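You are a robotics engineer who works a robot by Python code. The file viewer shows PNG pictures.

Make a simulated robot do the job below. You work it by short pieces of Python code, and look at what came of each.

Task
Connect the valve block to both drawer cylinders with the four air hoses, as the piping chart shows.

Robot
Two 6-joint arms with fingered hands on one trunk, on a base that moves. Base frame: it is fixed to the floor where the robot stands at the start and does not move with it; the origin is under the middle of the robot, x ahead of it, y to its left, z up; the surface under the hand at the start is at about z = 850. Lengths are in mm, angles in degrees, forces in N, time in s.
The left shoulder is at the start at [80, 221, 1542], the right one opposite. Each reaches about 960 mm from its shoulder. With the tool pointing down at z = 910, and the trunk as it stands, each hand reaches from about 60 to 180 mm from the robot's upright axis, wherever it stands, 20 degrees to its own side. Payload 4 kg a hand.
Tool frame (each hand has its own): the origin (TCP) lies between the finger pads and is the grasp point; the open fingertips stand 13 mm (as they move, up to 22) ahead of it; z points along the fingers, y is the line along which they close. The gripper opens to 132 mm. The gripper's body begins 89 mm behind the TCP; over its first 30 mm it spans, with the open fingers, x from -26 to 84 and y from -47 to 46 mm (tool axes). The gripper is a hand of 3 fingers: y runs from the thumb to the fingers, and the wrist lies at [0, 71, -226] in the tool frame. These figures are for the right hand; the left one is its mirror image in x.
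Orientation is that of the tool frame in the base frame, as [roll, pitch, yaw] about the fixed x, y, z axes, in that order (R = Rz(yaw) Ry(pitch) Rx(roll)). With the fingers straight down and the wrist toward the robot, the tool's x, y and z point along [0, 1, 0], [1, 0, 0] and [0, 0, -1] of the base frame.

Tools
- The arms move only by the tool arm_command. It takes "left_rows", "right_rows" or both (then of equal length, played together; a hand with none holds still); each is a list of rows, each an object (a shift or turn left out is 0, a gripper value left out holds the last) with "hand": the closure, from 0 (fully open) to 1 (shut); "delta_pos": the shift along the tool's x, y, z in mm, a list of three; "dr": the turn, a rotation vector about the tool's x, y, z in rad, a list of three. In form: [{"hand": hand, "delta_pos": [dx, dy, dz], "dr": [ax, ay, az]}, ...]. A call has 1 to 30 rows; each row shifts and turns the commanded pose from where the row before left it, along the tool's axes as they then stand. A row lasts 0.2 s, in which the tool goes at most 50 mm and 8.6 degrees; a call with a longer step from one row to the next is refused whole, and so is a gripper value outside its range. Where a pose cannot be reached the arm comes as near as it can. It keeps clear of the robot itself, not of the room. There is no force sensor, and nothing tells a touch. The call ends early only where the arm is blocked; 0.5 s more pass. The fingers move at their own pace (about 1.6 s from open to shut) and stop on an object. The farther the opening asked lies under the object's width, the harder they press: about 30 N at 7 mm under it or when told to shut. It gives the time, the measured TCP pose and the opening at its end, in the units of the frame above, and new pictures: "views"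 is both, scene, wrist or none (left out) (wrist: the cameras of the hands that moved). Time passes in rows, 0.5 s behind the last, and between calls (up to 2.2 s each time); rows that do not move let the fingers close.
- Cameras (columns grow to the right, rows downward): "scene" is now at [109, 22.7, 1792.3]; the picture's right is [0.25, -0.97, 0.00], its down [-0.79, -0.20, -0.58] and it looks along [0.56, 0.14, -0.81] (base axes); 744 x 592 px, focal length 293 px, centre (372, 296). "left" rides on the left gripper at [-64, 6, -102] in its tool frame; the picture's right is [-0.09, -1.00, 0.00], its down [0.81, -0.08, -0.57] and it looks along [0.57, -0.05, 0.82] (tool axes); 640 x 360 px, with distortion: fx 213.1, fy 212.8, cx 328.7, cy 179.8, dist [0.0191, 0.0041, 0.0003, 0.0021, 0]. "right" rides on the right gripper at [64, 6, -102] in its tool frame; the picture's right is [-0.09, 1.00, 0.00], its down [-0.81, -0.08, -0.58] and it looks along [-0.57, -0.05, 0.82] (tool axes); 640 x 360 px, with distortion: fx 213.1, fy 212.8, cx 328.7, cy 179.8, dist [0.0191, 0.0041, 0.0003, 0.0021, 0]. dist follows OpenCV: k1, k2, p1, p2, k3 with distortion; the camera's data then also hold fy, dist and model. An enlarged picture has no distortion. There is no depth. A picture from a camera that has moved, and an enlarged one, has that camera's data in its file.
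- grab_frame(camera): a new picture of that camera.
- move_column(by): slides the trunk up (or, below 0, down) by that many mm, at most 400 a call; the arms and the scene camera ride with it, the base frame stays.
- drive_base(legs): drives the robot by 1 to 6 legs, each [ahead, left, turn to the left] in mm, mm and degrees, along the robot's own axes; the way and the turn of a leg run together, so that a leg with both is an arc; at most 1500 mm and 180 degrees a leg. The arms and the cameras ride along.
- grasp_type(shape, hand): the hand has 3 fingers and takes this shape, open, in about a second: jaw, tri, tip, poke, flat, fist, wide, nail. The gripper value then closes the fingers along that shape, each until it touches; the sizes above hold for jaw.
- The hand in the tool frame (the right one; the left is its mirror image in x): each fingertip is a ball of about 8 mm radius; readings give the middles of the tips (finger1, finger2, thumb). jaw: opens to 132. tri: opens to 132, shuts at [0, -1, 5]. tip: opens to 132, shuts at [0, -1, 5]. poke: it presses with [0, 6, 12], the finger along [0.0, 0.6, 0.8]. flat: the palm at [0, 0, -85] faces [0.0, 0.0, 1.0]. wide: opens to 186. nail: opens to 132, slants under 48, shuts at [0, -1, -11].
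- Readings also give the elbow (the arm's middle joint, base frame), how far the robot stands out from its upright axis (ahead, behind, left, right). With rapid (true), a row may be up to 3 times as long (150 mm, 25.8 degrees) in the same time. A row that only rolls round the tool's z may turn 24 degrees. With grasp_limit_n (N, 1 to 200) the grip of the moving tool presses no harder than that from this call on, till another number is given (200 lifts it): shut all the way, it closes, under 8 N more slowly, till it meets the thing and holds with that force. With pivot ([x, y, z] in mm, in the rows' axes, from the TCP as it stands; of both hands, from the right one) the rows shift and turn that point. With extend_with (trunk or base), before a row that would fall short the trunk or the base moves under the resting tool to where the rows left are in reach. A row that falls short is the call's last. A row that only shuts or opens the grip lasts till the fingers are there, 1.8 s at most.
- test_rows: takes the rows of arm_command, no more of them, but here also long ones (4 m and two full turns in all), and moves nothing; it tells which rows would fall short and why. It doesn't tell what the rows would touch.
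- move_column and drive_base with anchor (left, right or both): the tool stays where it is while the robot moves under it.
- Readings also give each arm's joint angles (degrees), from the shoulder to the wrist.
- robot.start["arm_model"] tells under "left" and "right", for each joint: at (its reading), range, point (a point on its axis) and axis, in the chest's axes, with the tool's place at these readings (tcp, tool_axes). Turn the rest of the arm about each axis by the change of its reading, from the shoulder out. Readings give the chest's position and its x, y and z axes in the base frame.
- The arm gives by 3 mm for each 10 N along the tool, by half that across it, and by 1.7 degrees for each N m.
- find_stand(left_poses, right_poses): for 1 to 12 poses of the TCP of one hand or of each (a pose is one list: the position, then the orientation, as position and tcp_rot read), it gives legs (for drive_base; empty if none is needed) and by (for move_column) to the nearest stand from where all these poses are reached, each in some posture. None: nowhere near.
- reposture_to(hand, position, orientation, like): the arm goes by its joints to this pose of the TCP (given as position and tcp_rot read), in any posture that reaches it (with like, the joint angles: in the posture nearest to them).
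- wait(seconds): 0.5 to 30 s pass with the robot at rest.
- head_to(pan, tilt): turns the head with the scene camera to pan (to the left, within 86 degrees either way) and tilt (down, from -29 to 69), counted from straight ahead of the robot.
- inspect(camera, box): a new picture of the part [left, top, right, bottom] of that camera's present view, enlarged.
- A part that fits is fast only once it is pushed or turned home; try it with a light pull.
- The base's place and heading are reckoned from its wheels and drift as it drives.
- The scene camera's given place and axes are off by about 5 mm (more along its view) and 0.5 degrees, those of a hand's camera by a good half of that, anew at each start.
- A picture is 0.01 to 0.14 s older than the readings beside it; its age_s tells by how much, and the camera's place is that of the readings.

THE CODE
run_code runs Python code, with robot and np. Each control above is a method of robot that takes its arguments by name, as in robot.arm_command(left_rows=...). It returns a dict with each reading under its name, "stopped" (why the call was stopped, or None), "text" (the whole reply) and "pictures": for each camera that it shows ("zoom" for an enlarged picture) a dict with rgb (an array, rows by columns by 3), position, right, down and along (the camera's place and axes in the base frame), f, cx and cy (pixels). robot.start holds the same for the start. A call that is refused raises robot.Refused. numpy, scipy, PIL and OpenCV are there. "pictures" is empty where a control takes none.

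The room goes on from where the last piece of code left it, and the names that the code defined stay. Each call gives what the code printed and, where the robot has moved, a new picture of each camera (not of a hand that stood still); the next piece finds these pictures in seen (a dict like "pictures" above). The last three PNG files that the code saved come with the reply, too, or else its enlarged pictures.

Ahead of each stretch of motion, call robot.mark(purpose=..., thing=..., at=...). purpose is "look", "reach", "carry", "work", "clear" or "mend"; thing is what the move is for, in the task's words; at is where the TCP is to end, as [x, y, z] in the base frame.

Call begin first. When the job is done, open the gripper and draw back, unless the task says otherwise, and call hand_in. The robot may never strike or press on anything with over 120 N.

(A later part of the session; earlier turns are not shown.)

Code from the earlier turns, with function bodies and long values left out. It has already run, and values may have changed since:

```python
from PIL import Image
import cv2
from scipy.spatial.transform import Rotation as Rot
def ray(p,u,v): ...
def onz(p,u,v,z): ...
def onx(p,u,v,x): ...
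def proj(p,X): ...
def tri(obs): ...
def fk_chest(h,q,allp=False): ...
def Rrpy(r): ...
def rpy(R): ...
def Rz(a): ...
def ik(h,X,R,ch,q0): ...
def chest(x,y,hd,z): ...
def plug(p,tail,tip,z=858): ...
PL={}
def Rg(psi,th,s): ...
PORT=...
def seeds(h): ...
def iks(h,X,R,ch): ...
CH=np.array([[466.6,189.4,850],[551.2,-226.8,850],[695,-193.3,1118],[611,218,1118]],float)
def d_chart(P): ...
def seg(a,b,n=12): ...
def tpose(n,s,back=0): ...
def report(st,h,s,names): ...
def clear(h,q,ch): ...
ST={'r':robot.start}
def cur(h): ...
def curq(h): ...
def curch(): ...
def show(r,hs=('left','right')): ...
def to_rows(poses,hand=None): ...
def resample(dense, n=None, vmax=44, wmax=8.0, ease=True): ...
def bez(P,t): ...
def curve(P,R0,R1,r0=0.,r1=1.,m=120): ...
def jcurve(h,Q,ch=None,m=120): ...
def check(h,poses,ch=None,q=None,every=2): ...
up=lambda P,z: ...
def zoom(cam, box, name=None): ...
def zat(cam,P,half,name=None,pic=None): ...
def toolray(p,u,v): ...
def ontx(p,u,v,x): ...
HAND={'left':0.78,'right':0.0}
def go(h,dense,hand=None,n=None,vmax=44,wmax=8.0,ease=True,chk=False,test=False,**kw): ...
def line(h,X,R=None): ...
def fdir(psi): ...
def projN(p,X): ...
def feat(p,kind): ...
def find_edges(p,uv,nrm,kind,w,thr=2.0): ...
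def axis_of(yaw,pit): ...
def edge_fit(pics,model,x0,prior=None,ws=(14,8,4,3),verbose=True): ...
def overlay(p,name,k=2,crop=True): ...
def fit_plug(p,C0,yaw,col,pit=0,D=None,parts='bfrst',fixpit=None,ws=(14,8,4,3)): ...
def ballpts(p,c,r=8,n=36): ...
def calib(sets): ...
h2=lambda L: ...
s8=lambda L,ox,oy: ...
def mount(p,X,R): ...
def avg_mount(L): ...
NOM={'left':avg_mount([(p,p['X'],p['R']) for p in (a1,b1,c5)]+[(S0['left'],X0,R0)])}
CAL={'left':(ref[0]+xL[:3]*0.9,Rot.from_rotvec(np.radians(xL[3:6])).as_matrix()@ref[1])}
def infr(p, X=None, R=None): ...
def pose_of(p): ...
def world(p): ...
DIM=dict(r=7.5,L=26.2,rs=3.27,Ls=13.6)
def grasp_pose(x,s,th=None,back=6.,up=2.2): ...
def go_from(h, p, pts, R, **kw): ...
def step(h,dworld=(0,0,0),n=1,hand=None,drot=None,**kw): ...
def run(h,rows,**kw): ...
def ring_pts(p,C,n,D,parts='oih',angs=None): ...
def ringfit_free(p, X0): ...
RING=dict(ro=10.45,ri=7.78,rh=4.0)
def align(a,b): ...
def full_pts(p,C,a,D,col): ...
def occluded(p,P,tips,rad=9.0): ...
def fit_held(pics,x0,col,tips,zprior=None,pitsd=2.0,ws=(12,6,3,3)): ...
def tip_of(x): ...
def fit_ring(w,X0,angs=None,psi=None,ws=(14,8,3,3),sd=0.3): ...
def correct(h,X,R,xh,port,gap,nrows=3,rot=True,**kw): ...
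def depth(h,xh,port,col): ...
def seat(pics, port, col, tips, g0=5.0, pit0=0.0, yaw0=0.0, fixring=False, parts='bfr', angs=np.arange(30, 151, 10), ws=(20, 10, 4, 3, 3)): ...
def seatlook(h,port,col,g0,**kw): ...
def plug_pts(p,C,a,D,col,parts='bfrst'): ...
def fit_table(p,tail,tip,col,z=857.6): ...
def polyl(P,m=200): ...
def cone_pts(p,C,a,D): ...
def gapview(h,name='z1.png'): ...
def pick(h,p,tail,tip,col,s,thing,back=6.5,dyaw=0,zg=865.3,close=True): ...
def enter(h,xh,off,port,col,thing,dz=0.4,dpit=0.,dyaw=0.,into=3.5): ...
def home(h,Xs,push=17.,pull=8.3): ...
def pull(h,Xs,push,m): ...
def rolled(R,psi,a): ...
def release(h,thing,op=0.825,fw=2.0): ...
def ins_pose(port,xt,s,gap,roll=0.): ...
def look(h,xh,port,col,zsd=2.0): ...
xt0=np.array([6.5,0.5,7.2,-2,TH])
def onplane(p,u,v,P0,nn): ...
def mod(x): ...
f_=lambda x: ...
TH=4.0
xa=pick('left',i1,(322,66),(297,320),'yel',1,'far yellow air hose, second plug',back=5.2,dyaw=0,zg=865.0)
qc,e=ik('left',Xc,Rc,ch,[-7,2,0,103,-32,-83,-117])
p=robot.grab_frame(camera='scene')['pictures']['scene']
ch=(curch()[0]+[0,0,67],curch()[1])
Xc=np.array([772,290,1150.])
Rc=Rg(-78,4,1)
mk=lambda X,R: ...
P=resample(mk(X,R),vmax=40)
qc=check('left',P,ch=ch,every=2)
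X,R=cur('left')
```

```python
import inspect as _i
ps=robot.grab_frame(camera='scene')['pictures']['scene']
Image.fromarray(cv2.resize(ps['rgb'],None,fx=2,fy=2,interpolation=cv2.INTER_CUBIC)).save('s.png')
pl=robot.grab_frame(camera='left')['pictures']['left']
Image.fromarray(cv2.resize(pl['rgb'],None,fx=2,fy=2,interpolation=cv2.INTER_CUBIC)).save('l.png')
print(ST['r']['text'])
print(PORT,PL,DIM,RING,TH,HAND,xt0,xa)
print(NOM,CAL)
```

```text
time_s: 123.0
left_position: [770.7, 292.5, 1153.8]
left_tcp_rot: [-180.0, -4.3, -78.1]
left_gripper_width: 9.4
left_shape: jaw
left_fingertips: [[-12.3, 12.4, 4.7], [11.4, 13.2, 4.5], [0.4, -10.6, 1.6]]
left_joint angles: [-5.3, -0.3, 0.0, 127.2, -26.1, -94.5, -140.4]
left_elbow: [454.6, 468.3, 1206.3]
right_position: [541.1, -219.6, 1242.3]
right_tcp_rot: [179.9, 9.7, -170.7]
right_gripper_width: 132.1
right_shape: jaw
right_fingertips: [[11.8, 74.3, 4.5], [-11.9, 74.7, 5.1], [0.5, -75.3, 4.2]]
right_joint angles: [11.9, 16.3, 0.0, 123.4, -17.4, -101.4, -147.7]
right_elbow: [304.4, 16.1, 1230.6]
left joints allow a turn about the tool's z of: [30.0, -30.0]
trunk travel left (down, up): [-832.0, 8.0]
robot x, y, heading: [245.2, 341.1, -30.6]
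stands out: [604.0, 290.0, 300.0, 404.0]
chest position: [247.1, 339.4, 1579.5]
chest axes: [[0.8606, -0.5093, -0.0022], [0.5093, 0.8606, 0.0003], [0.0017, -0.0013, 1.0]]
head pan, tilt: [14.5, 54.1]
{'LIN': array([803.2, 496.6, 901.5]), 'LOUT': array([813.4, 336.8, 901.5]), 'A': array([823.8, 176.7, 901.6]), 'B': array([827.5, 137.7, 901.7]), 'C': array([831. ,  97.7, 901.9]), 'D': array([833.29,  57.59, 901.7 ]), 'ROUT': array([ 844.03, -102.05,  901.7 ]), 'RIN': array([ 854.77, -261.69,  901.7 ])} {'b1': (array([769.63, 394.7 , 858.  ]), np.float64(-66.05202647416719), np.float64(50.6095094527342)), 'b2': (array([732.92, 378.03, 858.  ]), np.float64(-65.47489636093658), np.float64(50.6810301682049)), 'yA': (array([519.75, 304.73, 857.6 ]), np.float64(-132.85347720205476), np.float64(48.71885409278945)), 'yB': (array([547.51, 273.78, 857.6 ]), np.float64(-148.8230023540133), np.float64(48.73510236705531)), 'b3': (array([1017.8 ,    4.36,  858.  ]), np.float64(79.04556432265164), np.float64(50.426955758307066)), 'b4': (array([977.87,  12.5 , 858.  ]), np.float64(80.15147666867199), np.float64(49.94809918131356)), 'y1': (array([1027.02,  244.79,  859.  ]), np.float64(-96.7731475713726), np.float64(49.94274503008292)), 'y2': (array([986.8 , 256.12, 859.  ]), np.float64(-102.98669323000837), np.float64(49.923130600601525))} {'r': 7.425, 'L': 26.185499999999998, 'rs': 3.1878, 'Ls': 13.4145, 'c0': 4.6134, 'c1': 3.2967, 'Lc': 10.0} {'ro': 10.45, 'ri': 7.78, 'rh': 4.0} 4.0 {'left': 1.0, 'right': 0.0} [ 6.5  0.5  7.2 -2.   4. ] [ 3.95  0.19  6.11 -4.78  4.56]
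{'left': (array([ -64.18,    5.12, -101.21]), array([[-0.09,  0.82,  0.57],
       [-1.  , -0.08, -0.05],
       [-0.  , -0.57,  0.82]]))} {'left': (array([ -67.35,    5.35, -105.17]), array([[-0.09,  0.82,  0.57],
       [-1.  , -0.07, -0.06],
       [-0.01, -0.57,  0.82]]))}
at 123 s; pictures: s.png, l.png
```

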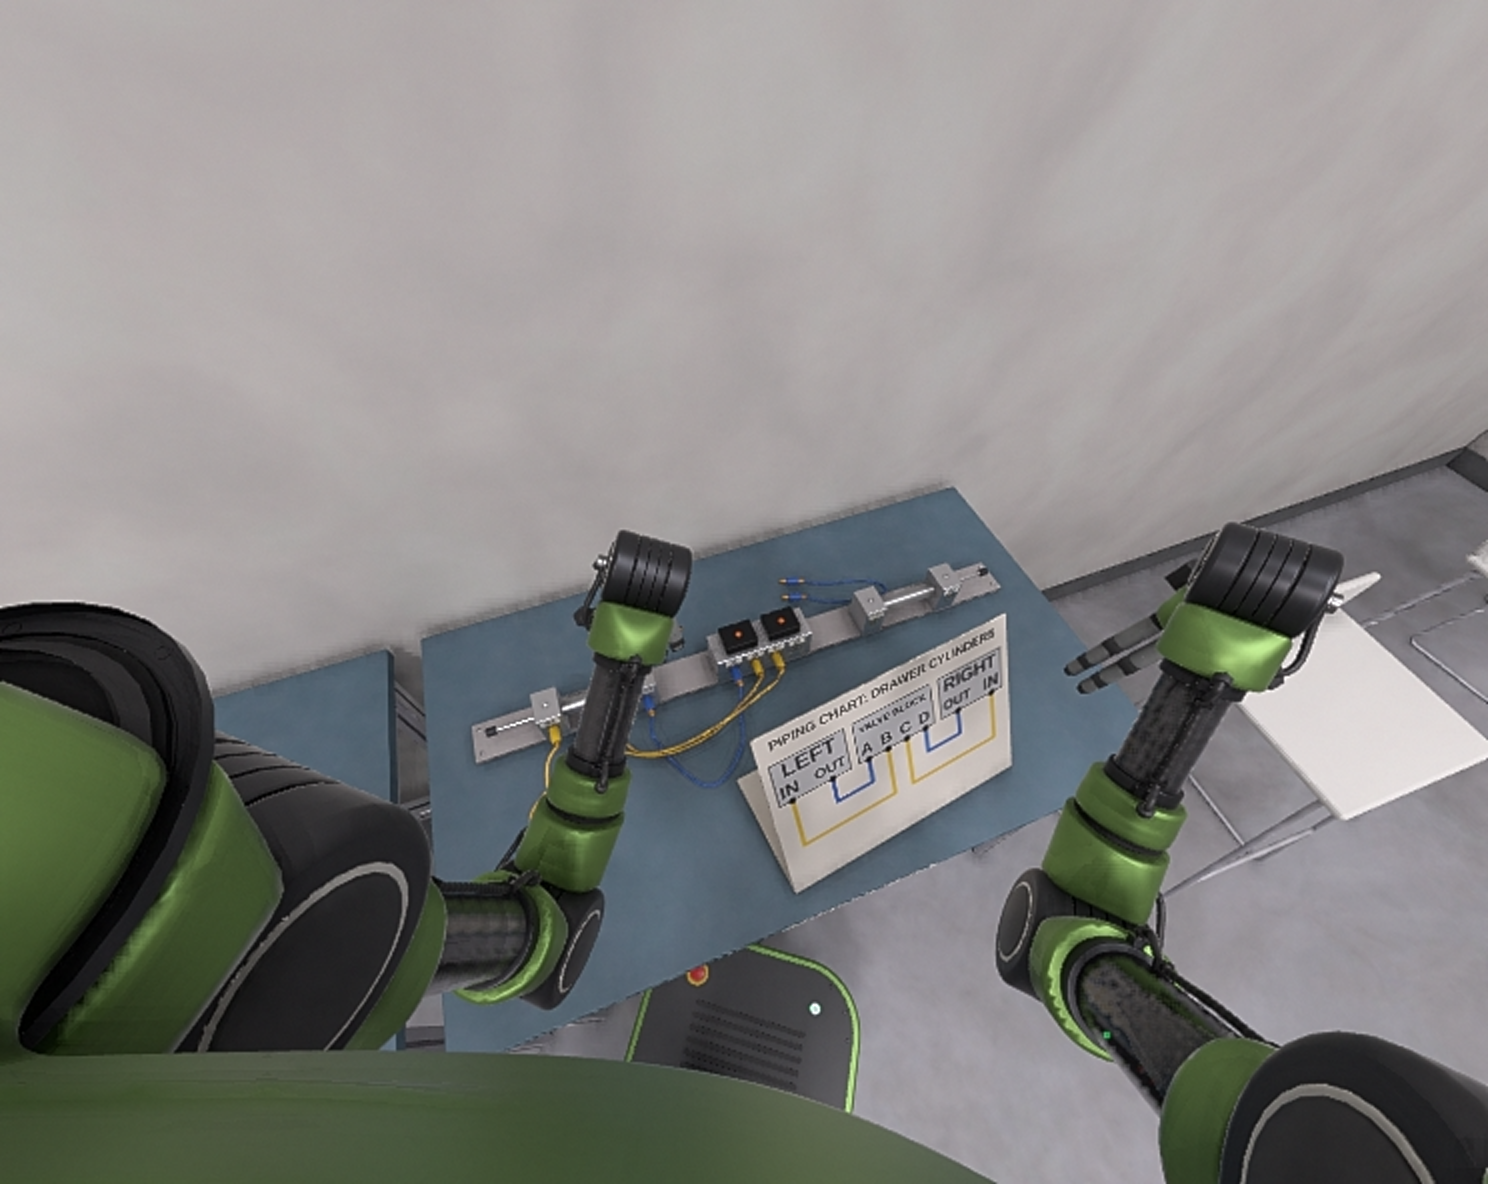

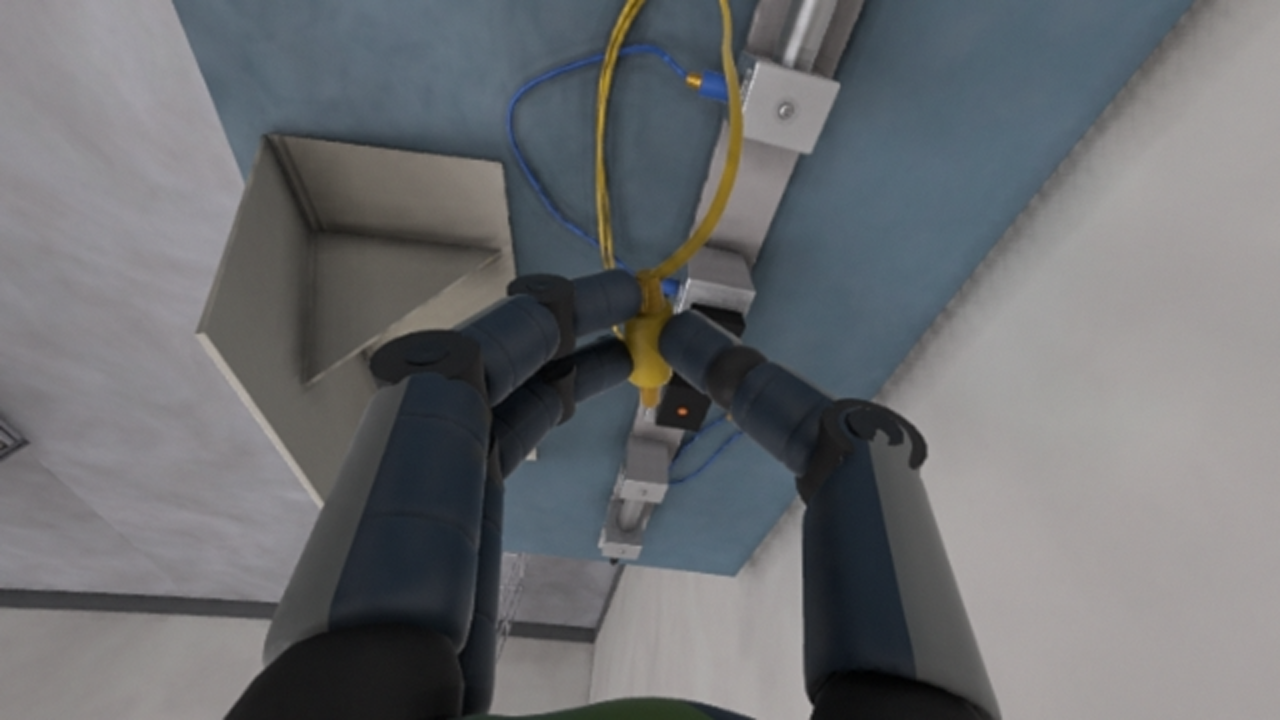

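```python
robot.mark(purpose='carry',thing='yellow hose, plug for RIGHT IN',at=[751,-249,1154])
r=robot.drive_base(legs=[[258,-476,0]]);show(r)
print(r['text'])
```

```text
t 127.1 stopped None base [219.8, -207.1, -30.3] chest [224.0, -207.6, 1580.0]
  left [747.2, -251.9, 1152.5] [180.0, -4.2, -77.8] w 9.4 q [-5.4, -0.3, 0.0, 127.1, -26.2, -94.4, -140.3] tips [[-12.3, 12.4, 4.7], [11.4, 13.2, 4.5], [0.4, -10.6, 1.6]]
  right [519.3, -764.5, 1243.6] [179.9, 9.7, -170.2] w 132.1 q [11.9, 16.3, 0.0, 123.5, -17.4, -101.4, -147.7] tips [[11.8, 74.3, 4.5], [-11.9, 74.7, 5.1], [0.5, -75.3, 4.2]]
time_s: 127.1
left_position: [747.2, -251.9, 1152.5]
left_tcp_rot: [180.0, -4.2, -77.8]
left_gripper_width: 9.4
left_shape: jaw
left_fingertips: [[-12.3, 12.4, 4.7], [11.4, 13.2, 4.5], [0.4, -10.6, 1.6]]
left_joint angles: [-5.4, -0.3, 0.0, 127.1, -26.2, -94.4, -140.3]
left_elbow: [429.9, -77.3, 1204.4]
right_position: [519.3, -764.5, 1243.6]
right_tcp_rot: [179.9, 9.7, -170.2]
right_gripper_width: 132.1
right_shape: jaw
right_fingertips: [[11.8, 74.3, 4.5], [-11.9, 74.7, 5.1], [0.5, -75.3, 4.2]]
right_joint angles: [11.9, 16.3, 0.0, 123.5, -17.4, -101.4, -147.7]
right_elbow: [282.9, -533.5, 1231.4]
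trunk travel left (down, up): [-832.0, 8.0]
robot x, y, heading: [219.8, -207.1, -30.3]
stands out: [604.0, 290.0, 300.0, 403.0]
chest position: [224.0, -207.6, 1580.0]
chest axes: [[0.8634, -0.5045, -0.0018], [0.5045, 0.8634, -0.0002], [0.0017, -0.0007, 1.0]]
head pan, tilt: [14.5, 54.1]
at 127 s; pictures: scene, right, left
```

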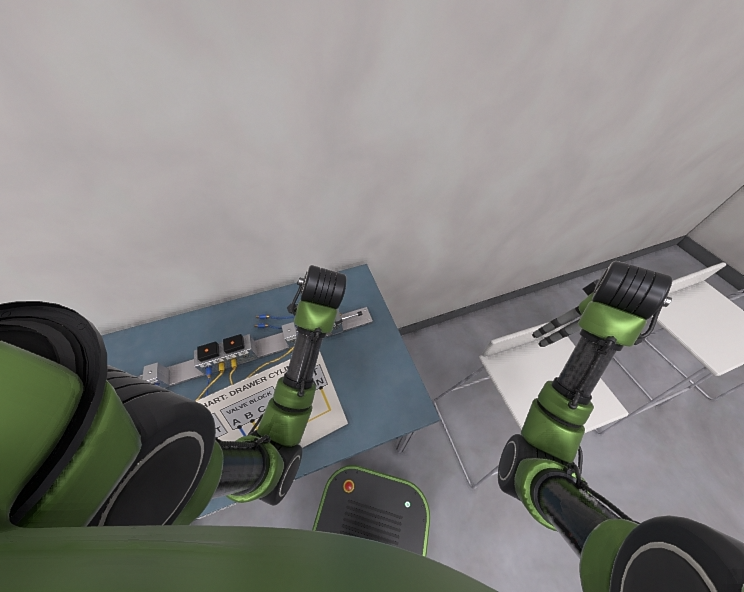

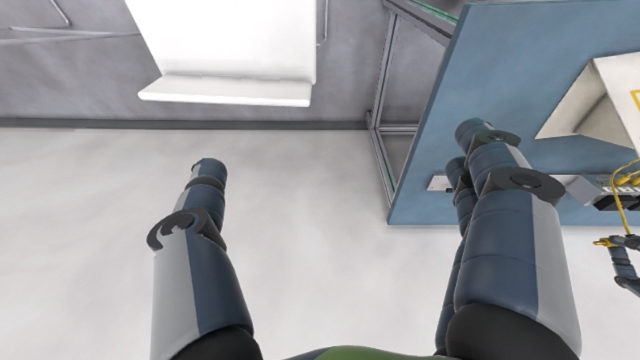

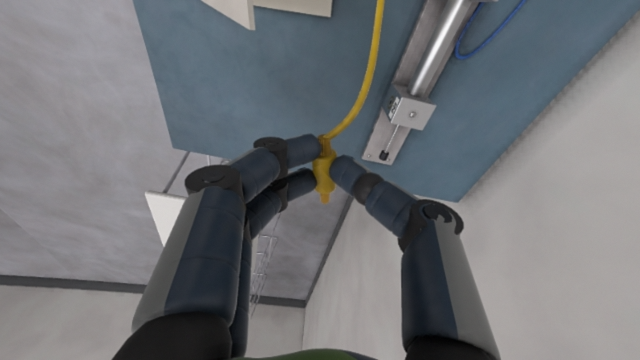

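```python
zs=zoom('scene',[130,270,400,485],'s.png')
zl=zoom('left',[340,60,500,170],'l.png')
w=world(zl)
print(projN(w,PORT['RIN']), projN(w,[855+20,-261.7,935]))
zc=zoom('left',[200,0,360,90],'c.png');wc=world(zc)
for P in [(695,-193,1118),(551,-227,850),(736,-190,851)]: print(P,projN(wc,P),projN(zs,P))
for k in PORT: print(k,projN(zs,PORT[k]))
```

```text
[[226.08 123.3 ]] [[281.15 160.86]]
(695, -193, 1118) [[245.9   46.37]] [[511.47 212.87]]
(551, -227, 850) [[  9.81 -13.96]] [[598.35 420.19]]
(736, -190, 851) [[533.52  57.1 ]] [[536.78 278.56]]
LIN [[-83.61 366.38]]
LOUT [[ 71.24 319.33]]
A [[216.36 275.06]]
B [[250.29 263.8 ]]
C [[284.48 252.63]]
D [[318.34 242.64]]
ROUT [[447.68 202.99]]
RIN [[569.32 165.71]]
at 127 s; pictures: s.png, l.png, c.png
```

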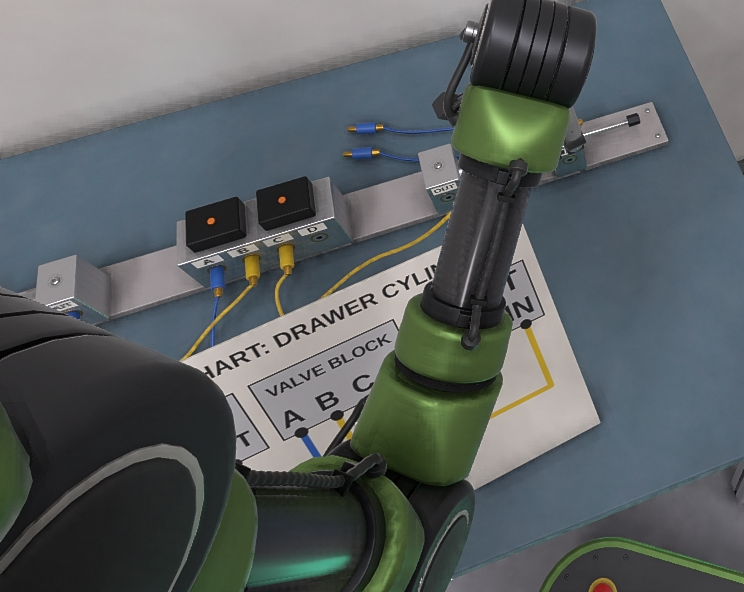

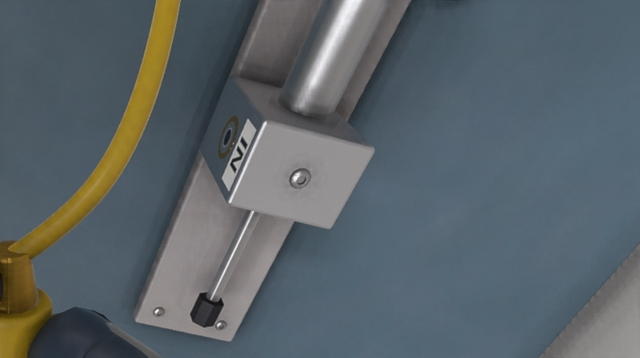

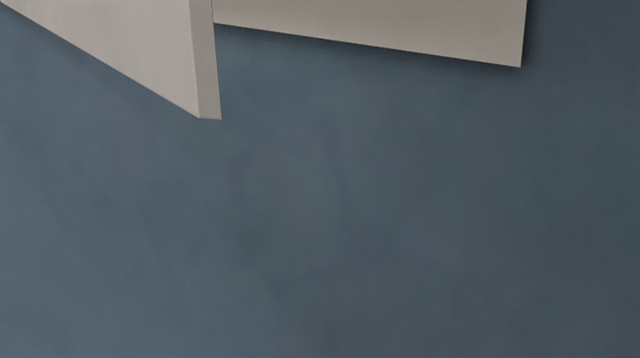

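```python
Prin=onz(w,228,137,901.7);print('RIN',Prin, 'top screw',onz(w,300,178,936),[onz(w,*a,935).round(1) for a in [(264,121),(374,147),(331,228),(229,204)]])
print('chart corner',onz(wc,200,118,1118),onz(wc,221,119,1114),onz(wc,521,67,853))
print('scene', onz(zs,318,237,901.7), onz(zs,569,158,901.7), onz(zs,599,424,851), onz(zs,521,222,1118))
print(CH)
xr=fit_ring(w,Prin,ws=(8,4,3,3));print(xr)
p1=zoom('left',[272,143,379,203]);p2=zoom('left',[272,176,379,236])
xh,ts=fit_held([p1,p2],xa,'yel',ST['r']['left_fingertips'],zprior=(xa[2],3),pitsd=1.5,ws=(14,8,4,3));print(xh,tip_of(xh));overlay(ts[0],'z1.png');overlay(ts[1],'z2.png');overlay(w,'l.png')
```

```text
RIN [ 858.88 -267.48  901.7 ] top screw [ 887.24 -266.04  936.  ] [array([ 858.2, -247.9,  935. ]), array([ 912.2, -243.2,  935. ]), array([ 916.1, -284.2,  935. ]), array([ 862., -288.,  935.])]
chart corner [ 690.14 -202.17 1118.  ] [ 691.76 -202.11 1114.  ] [ 732.42 -194.12  853.  ]
scene [841.05  57.78 901.7 ] [ 866.2  -263.67  901.7 ] [ 546.56 -226.81  851.  ] [ 682.96 -200.24 1118.  ]
[[ 466.6  189.4  850. ]
 [ 551.2 -226.8  850. ]
 [ 695.  -193.3 1118. ]
 [ 611.   218.  1118. ]]
edges [72] of [72] med res 0.49
[ 861.66 -269.59  894.46    3.83   -0.03]
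edges [41, 34] of [50, 50] med res 0.31
[ 4.5   0.86  7.03 -5.42  3.7 ] [30.84 -1.64  8.74]
at 127 s; pictures: z1.png, z2.png, l.png
```

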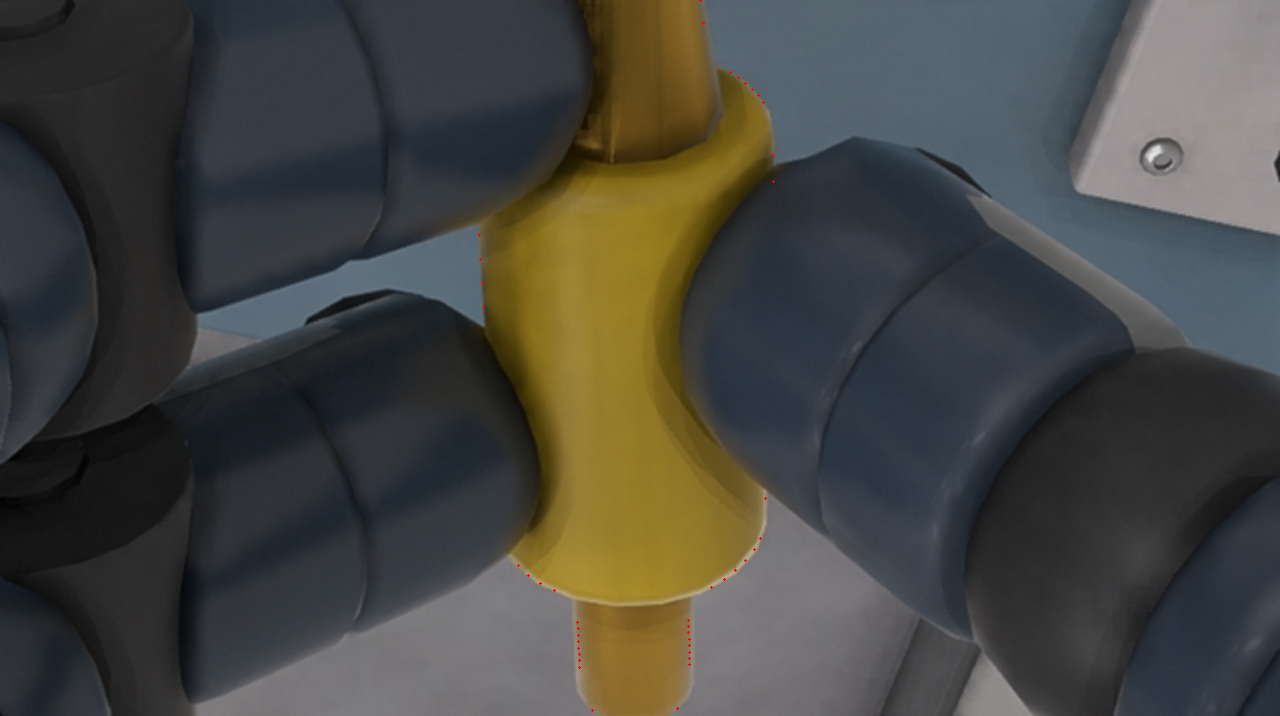

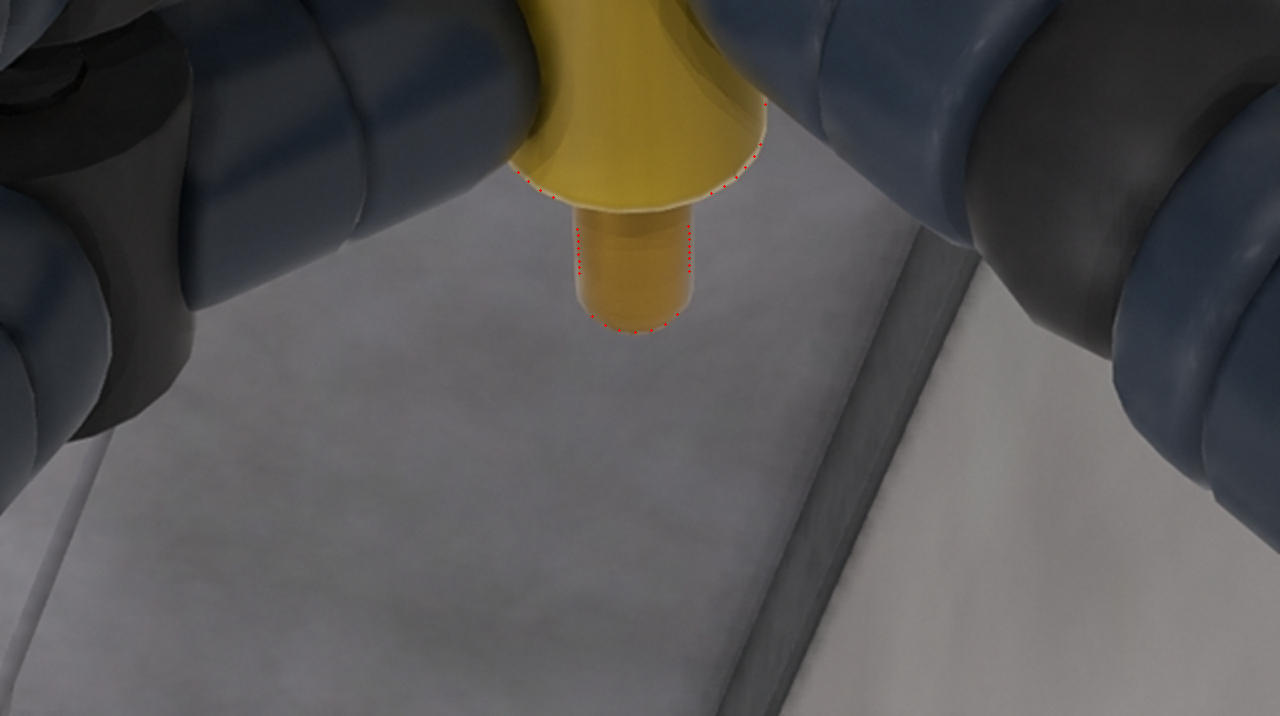

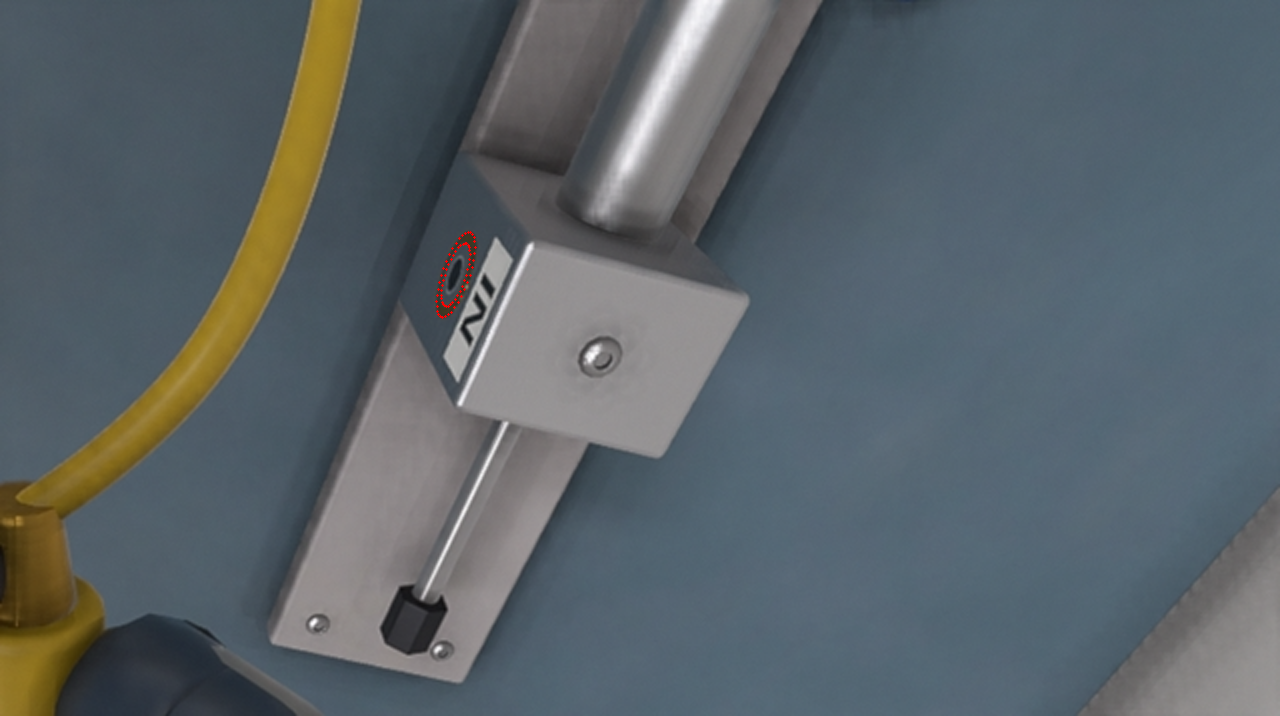

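```python
for a,b in [((258,0),(135,320)),((411,0),(233,341))]:
    A=onz(w,*a,861);B=onz(w,*b,861);d=A-B;print(A,B,np.degrees(np.arctan2(d[1],d[0]))-90)
CH_old=CH.copy();CH=CH_old+[-3,-6,0]
PSI=4.4;PORT['RIN']=np.array([859.5,-268,901.5])
xp=xh.copy()
Xi,Ri=ins_pose(PORT['RIN'],xp,1,9,roll=0);X0,R0=cur('left')
dense=curve([X0,[800,-262,1160],[812,-270,1060],Xi+[-14,0,45],Xi],R0,Ri,r0=0.05,r1=0.85)
print(Xi,Rot.from_matrix(Ri).as_euler('xyz',degrees=True))
P=resample(dense,vmax=36);check('left',P,every=1)
rows=go('left',dense,vmax=36,test=True)
```

```text
[ 856.33 -212.06  861.  ] [ 872.8  -406.29  861.  ] 4.84816418007243
[ 928.95 -189.24  861.  ] [ 943.71 -402.01  861.  ] 3.968471828339162
[ 819.16 -269.78  908.22] [179.99  -3.72  -1.01]
0 [ 747. -252. 1152.] [-5, 0, 0, 126, -26, -94, -141] e 0.0 ('fing', 42)
1 [ 759. -254. 1153.] [-4, 2, 0, 124, -25, -94, -141] e 0.0 ('fing', 50)
2 [ 775. -257. 1152.] [-4, 4, 0, 121, -28, -95, -137] e 0.0 ('fing', 62)
3 [ 790. -261. 1144.] [-4, 7, 0, 117, -31, -96, -131] e 0.0 ('fing', 76)
4 [ 800. -264. 1131.] [-4, 8, 0, 112, -35, -97, -124] e 0.0 ('fing', 86)
5 [ 806. -266. 1111.] [-5, 9, 0, 108, -37, -98, -116] e 0.0 ('cam', 89)
6 [ 808. -268. 1088.] [-5, 10, 0, 103, -39, -99, -108] e 0.0 ('cam', 69)
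7 [ 809. -269. 1065.] [-6, 10, 0, 98, -41, -101, -99] e 0.0 ('cam', 51)
8 [ 810. -270. 1041.] [-6, 11, 0, 93, -41, -102, -91] e 0.0 ('cam', 40)
9 [ 809. -270. 1017.] [-6, 12, 0, 87, -41, -104, -82] e 0.0 ('cam', 37)
10 [ 808. -270.  992.] [-6, 13, 0, 82, -39, -105, -74] e 0.0 ('cam', 46)
11 [ 808. -270.  969.] [-6, 15, 0, 75, -37, -106, -65] e 0.0 ('fore', 50)
12 [ 811. -270.  944.] [-5, 18, 0, 68, -35, -105, -57] e 0.0 ('fore', 40)
13 [ 816. -270.  919.] [-5, 19, 0, 61, -35, -101, -55] e 0.0 ('fore', 31)
14 [ 819. -270.  908.] [-5, 21, 0, 57, -34, -98, -53] e 0.0 ('fore', 28)
14 every row is in reach
left fingertips at the last pose, as now bent (base frame): [[806.0, -282.0, 903.0], [830.0, -284.0, 905.0], [818.0, -261.0, 907.0]]
at 127 s; pictures: scene
```

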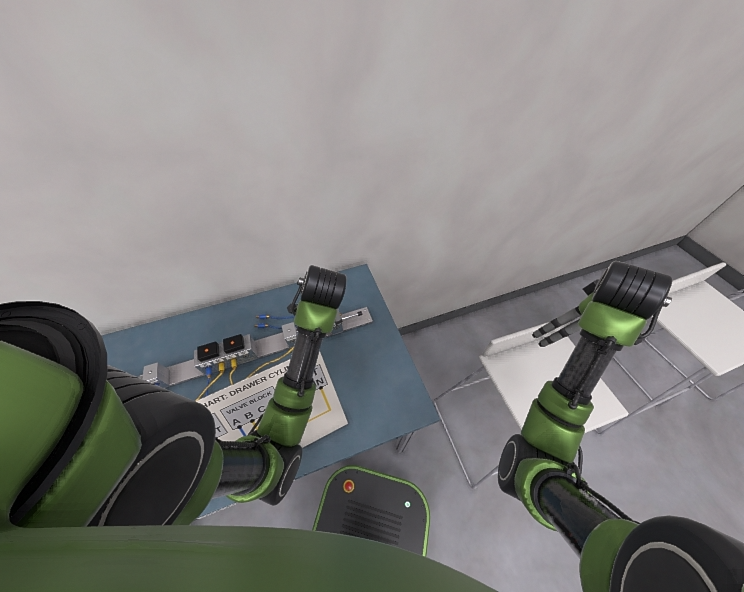

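```python
robot.mark(purpose='carry',thing='yellow hose, plug for RIGHT IN',at=Xi.tolist())
r=go('left',dense,vmax=36)
print(clear('left',curq('left'),curch()))
xh,port,X,R,off=look('left',xp,PORT['RIN'],'yel')
```

```text
t 130.5 stopped None base [219.8, -207.1, -30.3] chest [223.2, -208.3, 1579.8]
  left [816.4, -269.2, 909.7] [-180.0, -3.7, -1.1] w 9.4 q [-5.2, 19.3, 0.0, 59.8, -34.6, -99.8, -54.0] tips [[-11.3, 12.8, 4.9], [11.4, 13.2, 4.5], [-0.7, -10.8, 3.0]]
('fore', 30, array([ 528., -150., 1239.]))
edges [41, 35] of [48, 48] med res 0.77
edges [42, 35] of [49, 49] med res 0.3
edges [62] of [62] med res 0.26
held [ 4.65  0.7   7.81 -5.63  3.95] tip [30.96 -1.9   9.63]
ring [ 856.49 -268.4   902.17    3.93   -0.06] 31
port - tip (ahead,left,up) [ 8.14 -0.35  0.2 ] axis yaw,pitch 0.06454949980204816 -0.2512200127364963
at 131 s; pictures: scene, left, z2.png, z1.png
```

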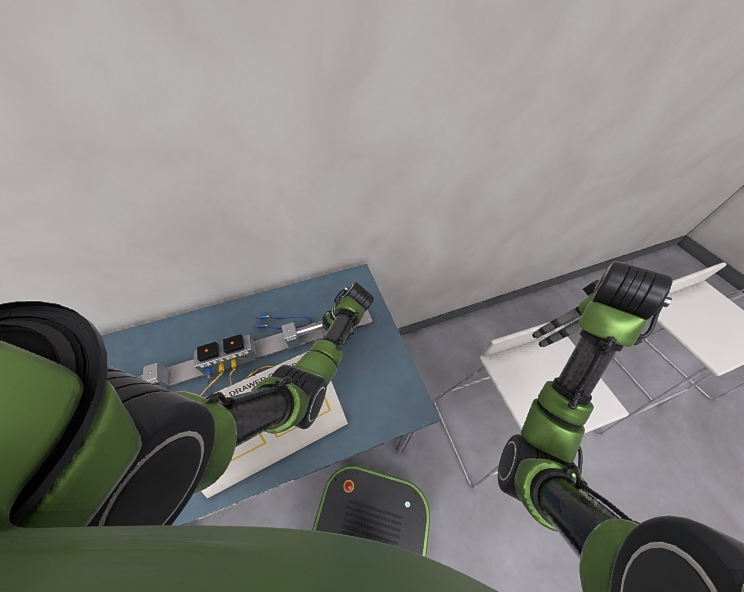

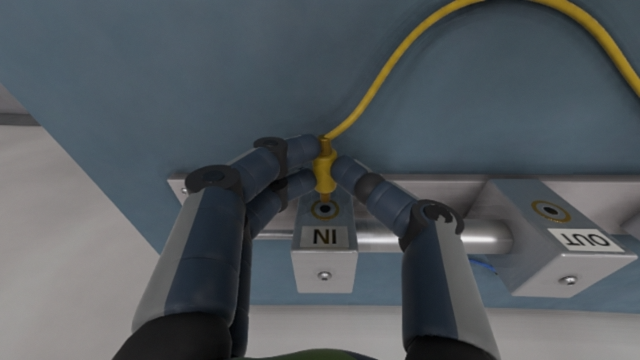

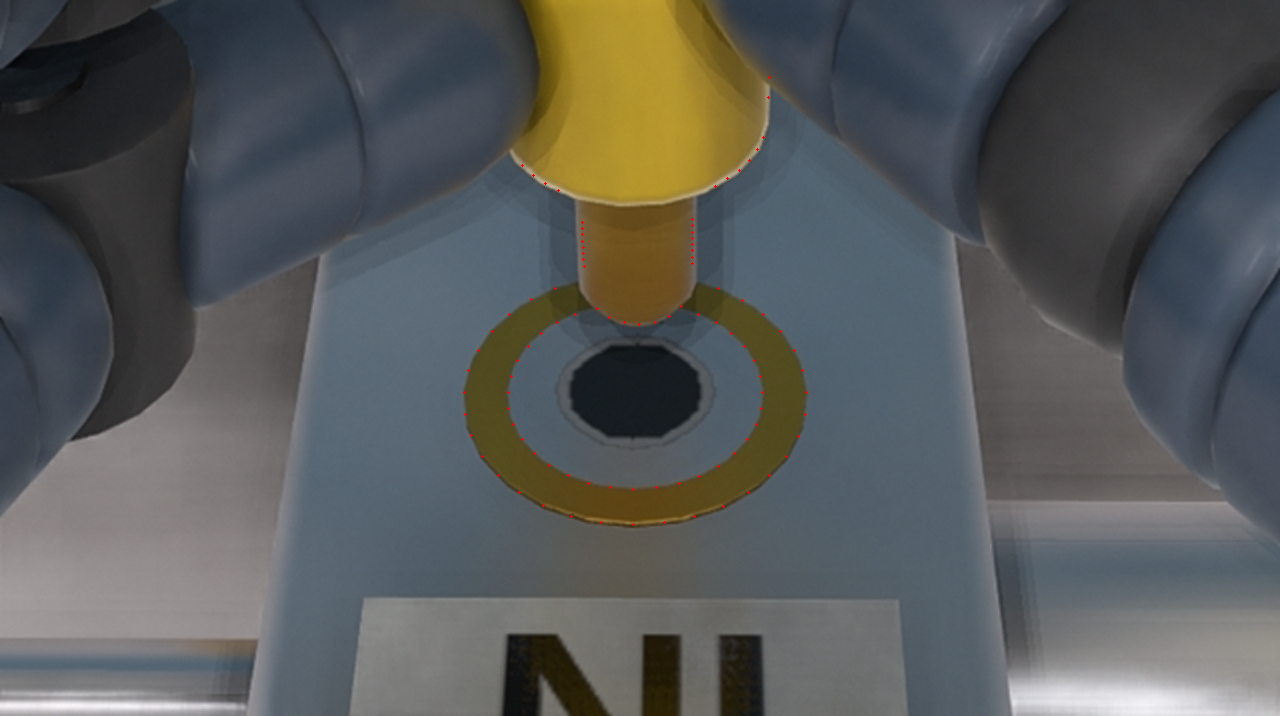

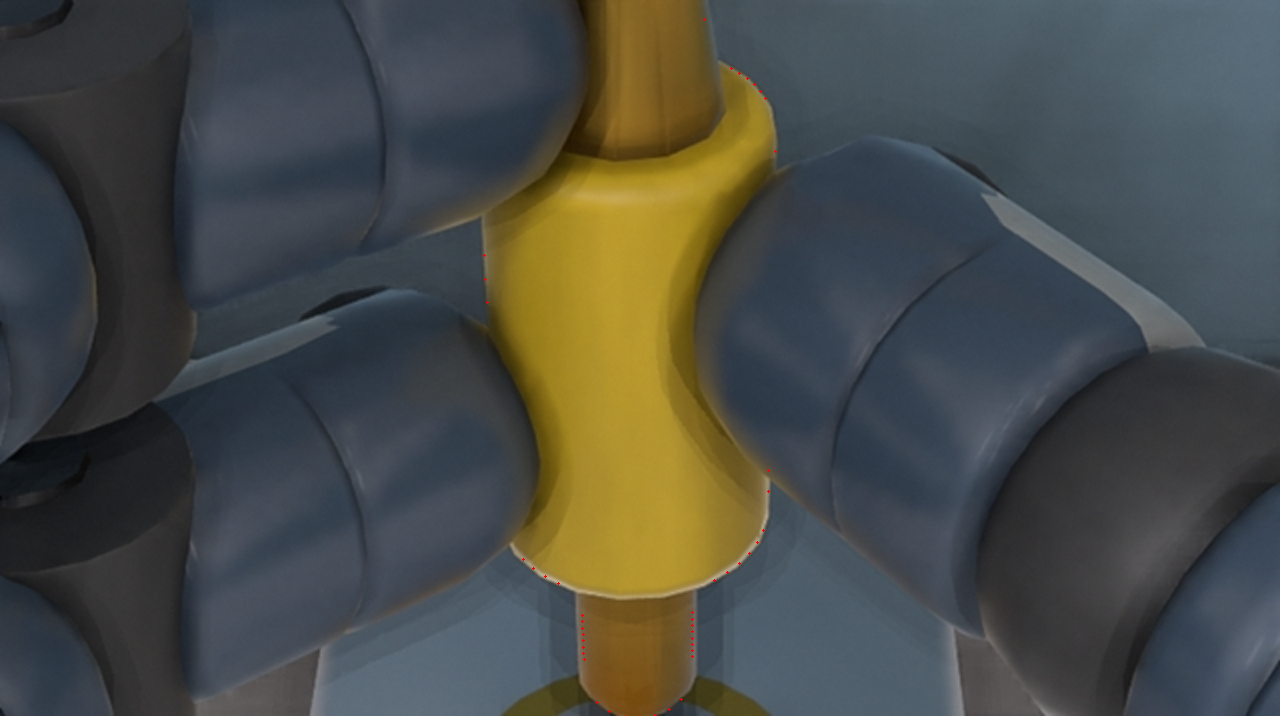

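```python
PORT['RIN']=port.copy()
pz=zoom('left',[500,180,607,240]);wz=world(pz)
n=fdir(PSI);lat=np.array([-n[1],n[0],0])
g=port+160*lat
print(projN(wz,g))
xr=fit_ring(wz,g,ws=(22,10,4,3));print(xr, np.degrees(np.arctan2(*(xr[:2]-port[:2])[::-1]))-90);overlay(wz,'z2.png')
```

```text
[[316.43 168.79]]
edges [72] of [72] med res 0.49
[ 846.33 -108.25  902.31    4.32   -0.04] 3.630968256664488
at 131 s; pictures: z2.png
```

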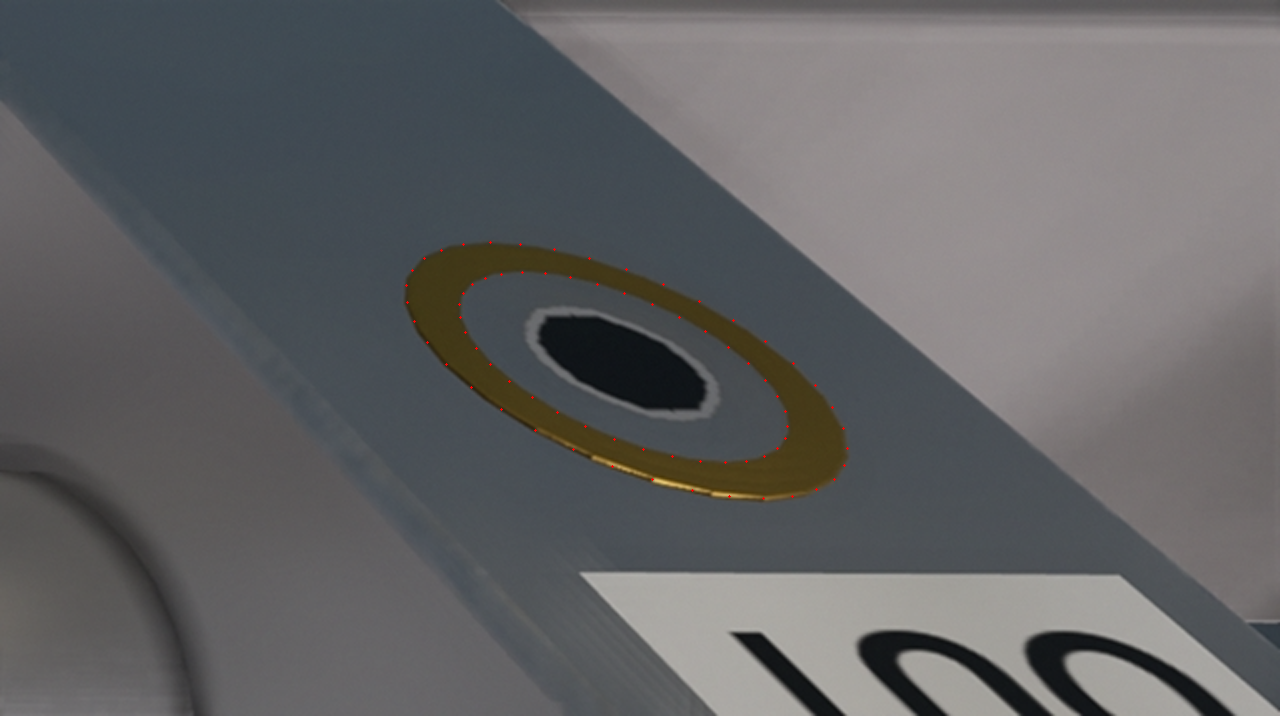

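```python
PORT['ROUT']=xr[:3].copy();PSI=3.9
n=fdir(PSI);lat=np.array([-n[1],n[0],0])
off=np.array([n,lat,[0,0,1]])@(port-(X+R@tip_of(xh)));print(off)
Xs=enter('left',xh,off,port,'yel','yellow hose into RIGHT IN',dz=0.3,dyaw=-0.5)
```

```text
[ 8.14 -0.28  0.2 ]
t 131.5 stopped None base [219.8, -207.1, -30.3] chest [223.0, -208.4, 1579.8]
  left [827.1, -269.3, 910.2] [-179.9, -3.6, -1.3] w 9.1 q [-4.4, 21.2, 0.0, 57.0, -34.7, -98.7, -54.3] tips [[-11.3, 12.8, 4.9], [11.4, 13.2, 4.5], [-0.7, -10.8, 3.0]]
moved 11.604164714460284 of 11.644683612054283
at 131 s; pictures: scene, left, z1.png
```

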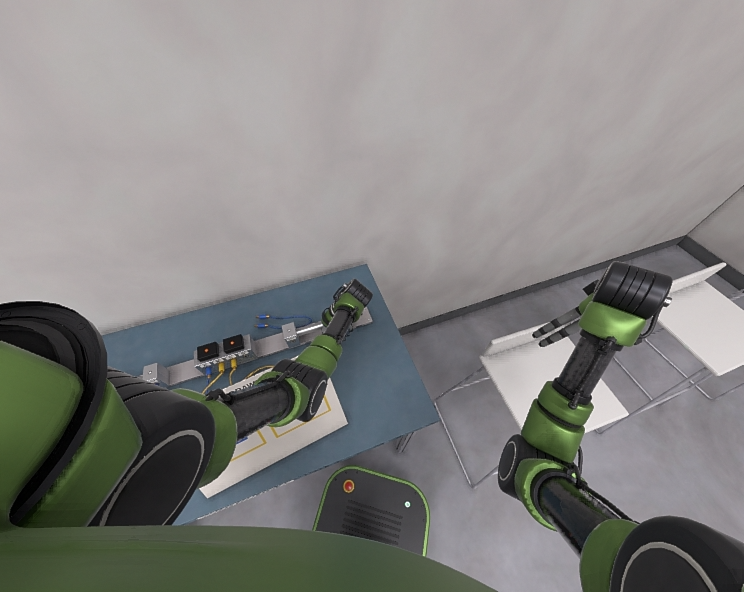

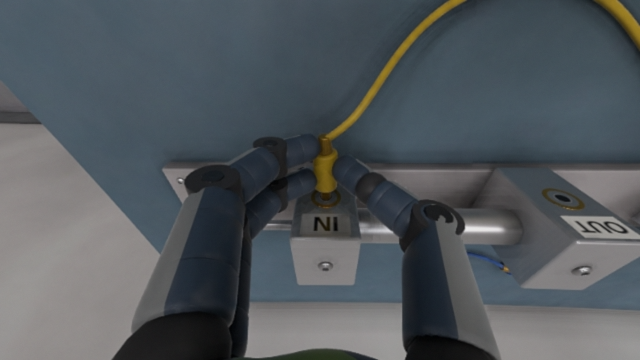

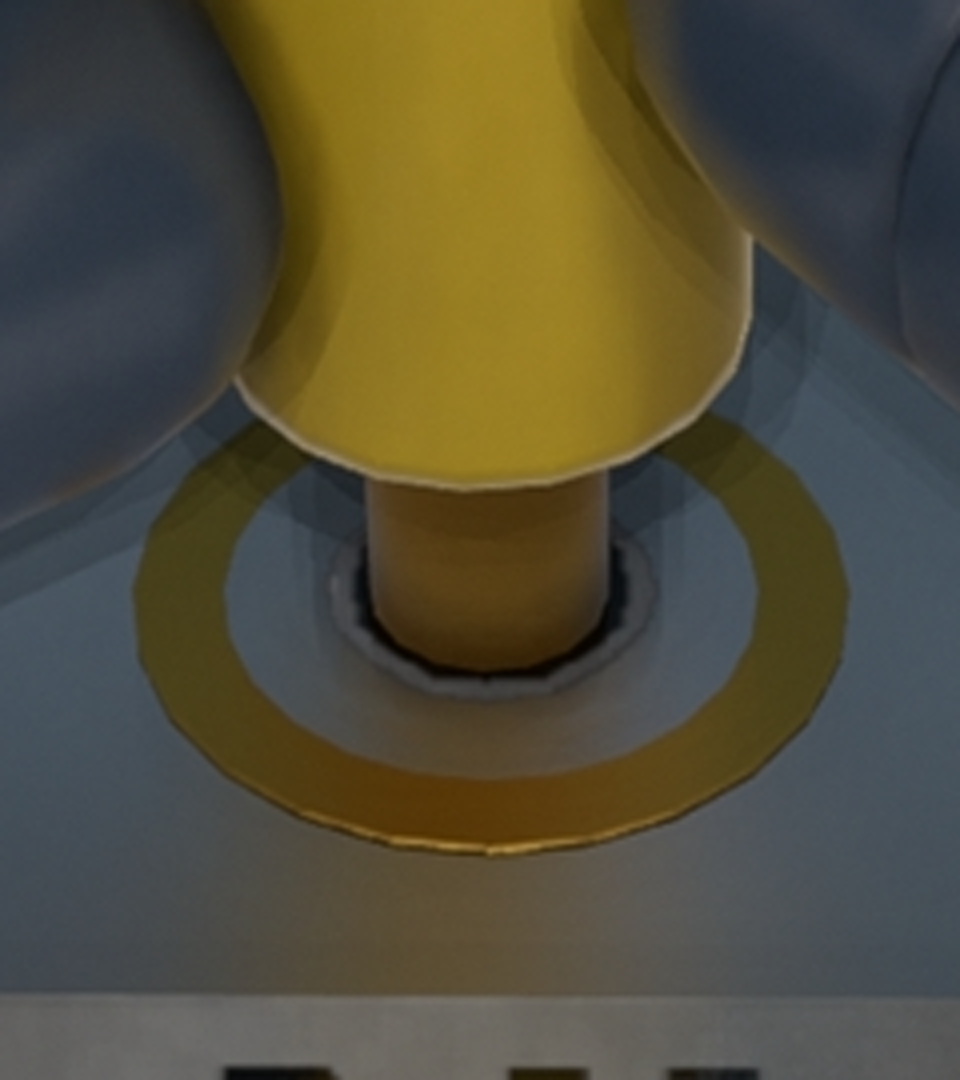

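```python
push=16.5
m=home('left',Xs,push)
print(clear('left',curq('left'),curch()))
```

```text
t 133.0 stopped None base [219.7, -207.1, -30.3] chest [221.0, -209.3, 1580.8]
  left [840.0, -269.0, 910.0] [-179.9, -3.3, -1.7] w 7.6 q [-3.3, 23.7, 0.0, 52.9, -34.9, -96.8, -54.7] tips [[-11.8, 13.4, 5.2], [12.9, 13.4, 5.9], [-0.2, -9.1, 2.8]]
moved 12.614794601852 of 16.5
('fore', 33, array([ 551., -161., 1254.]))
at 133 s; pictures: scene, left, z1.png
```

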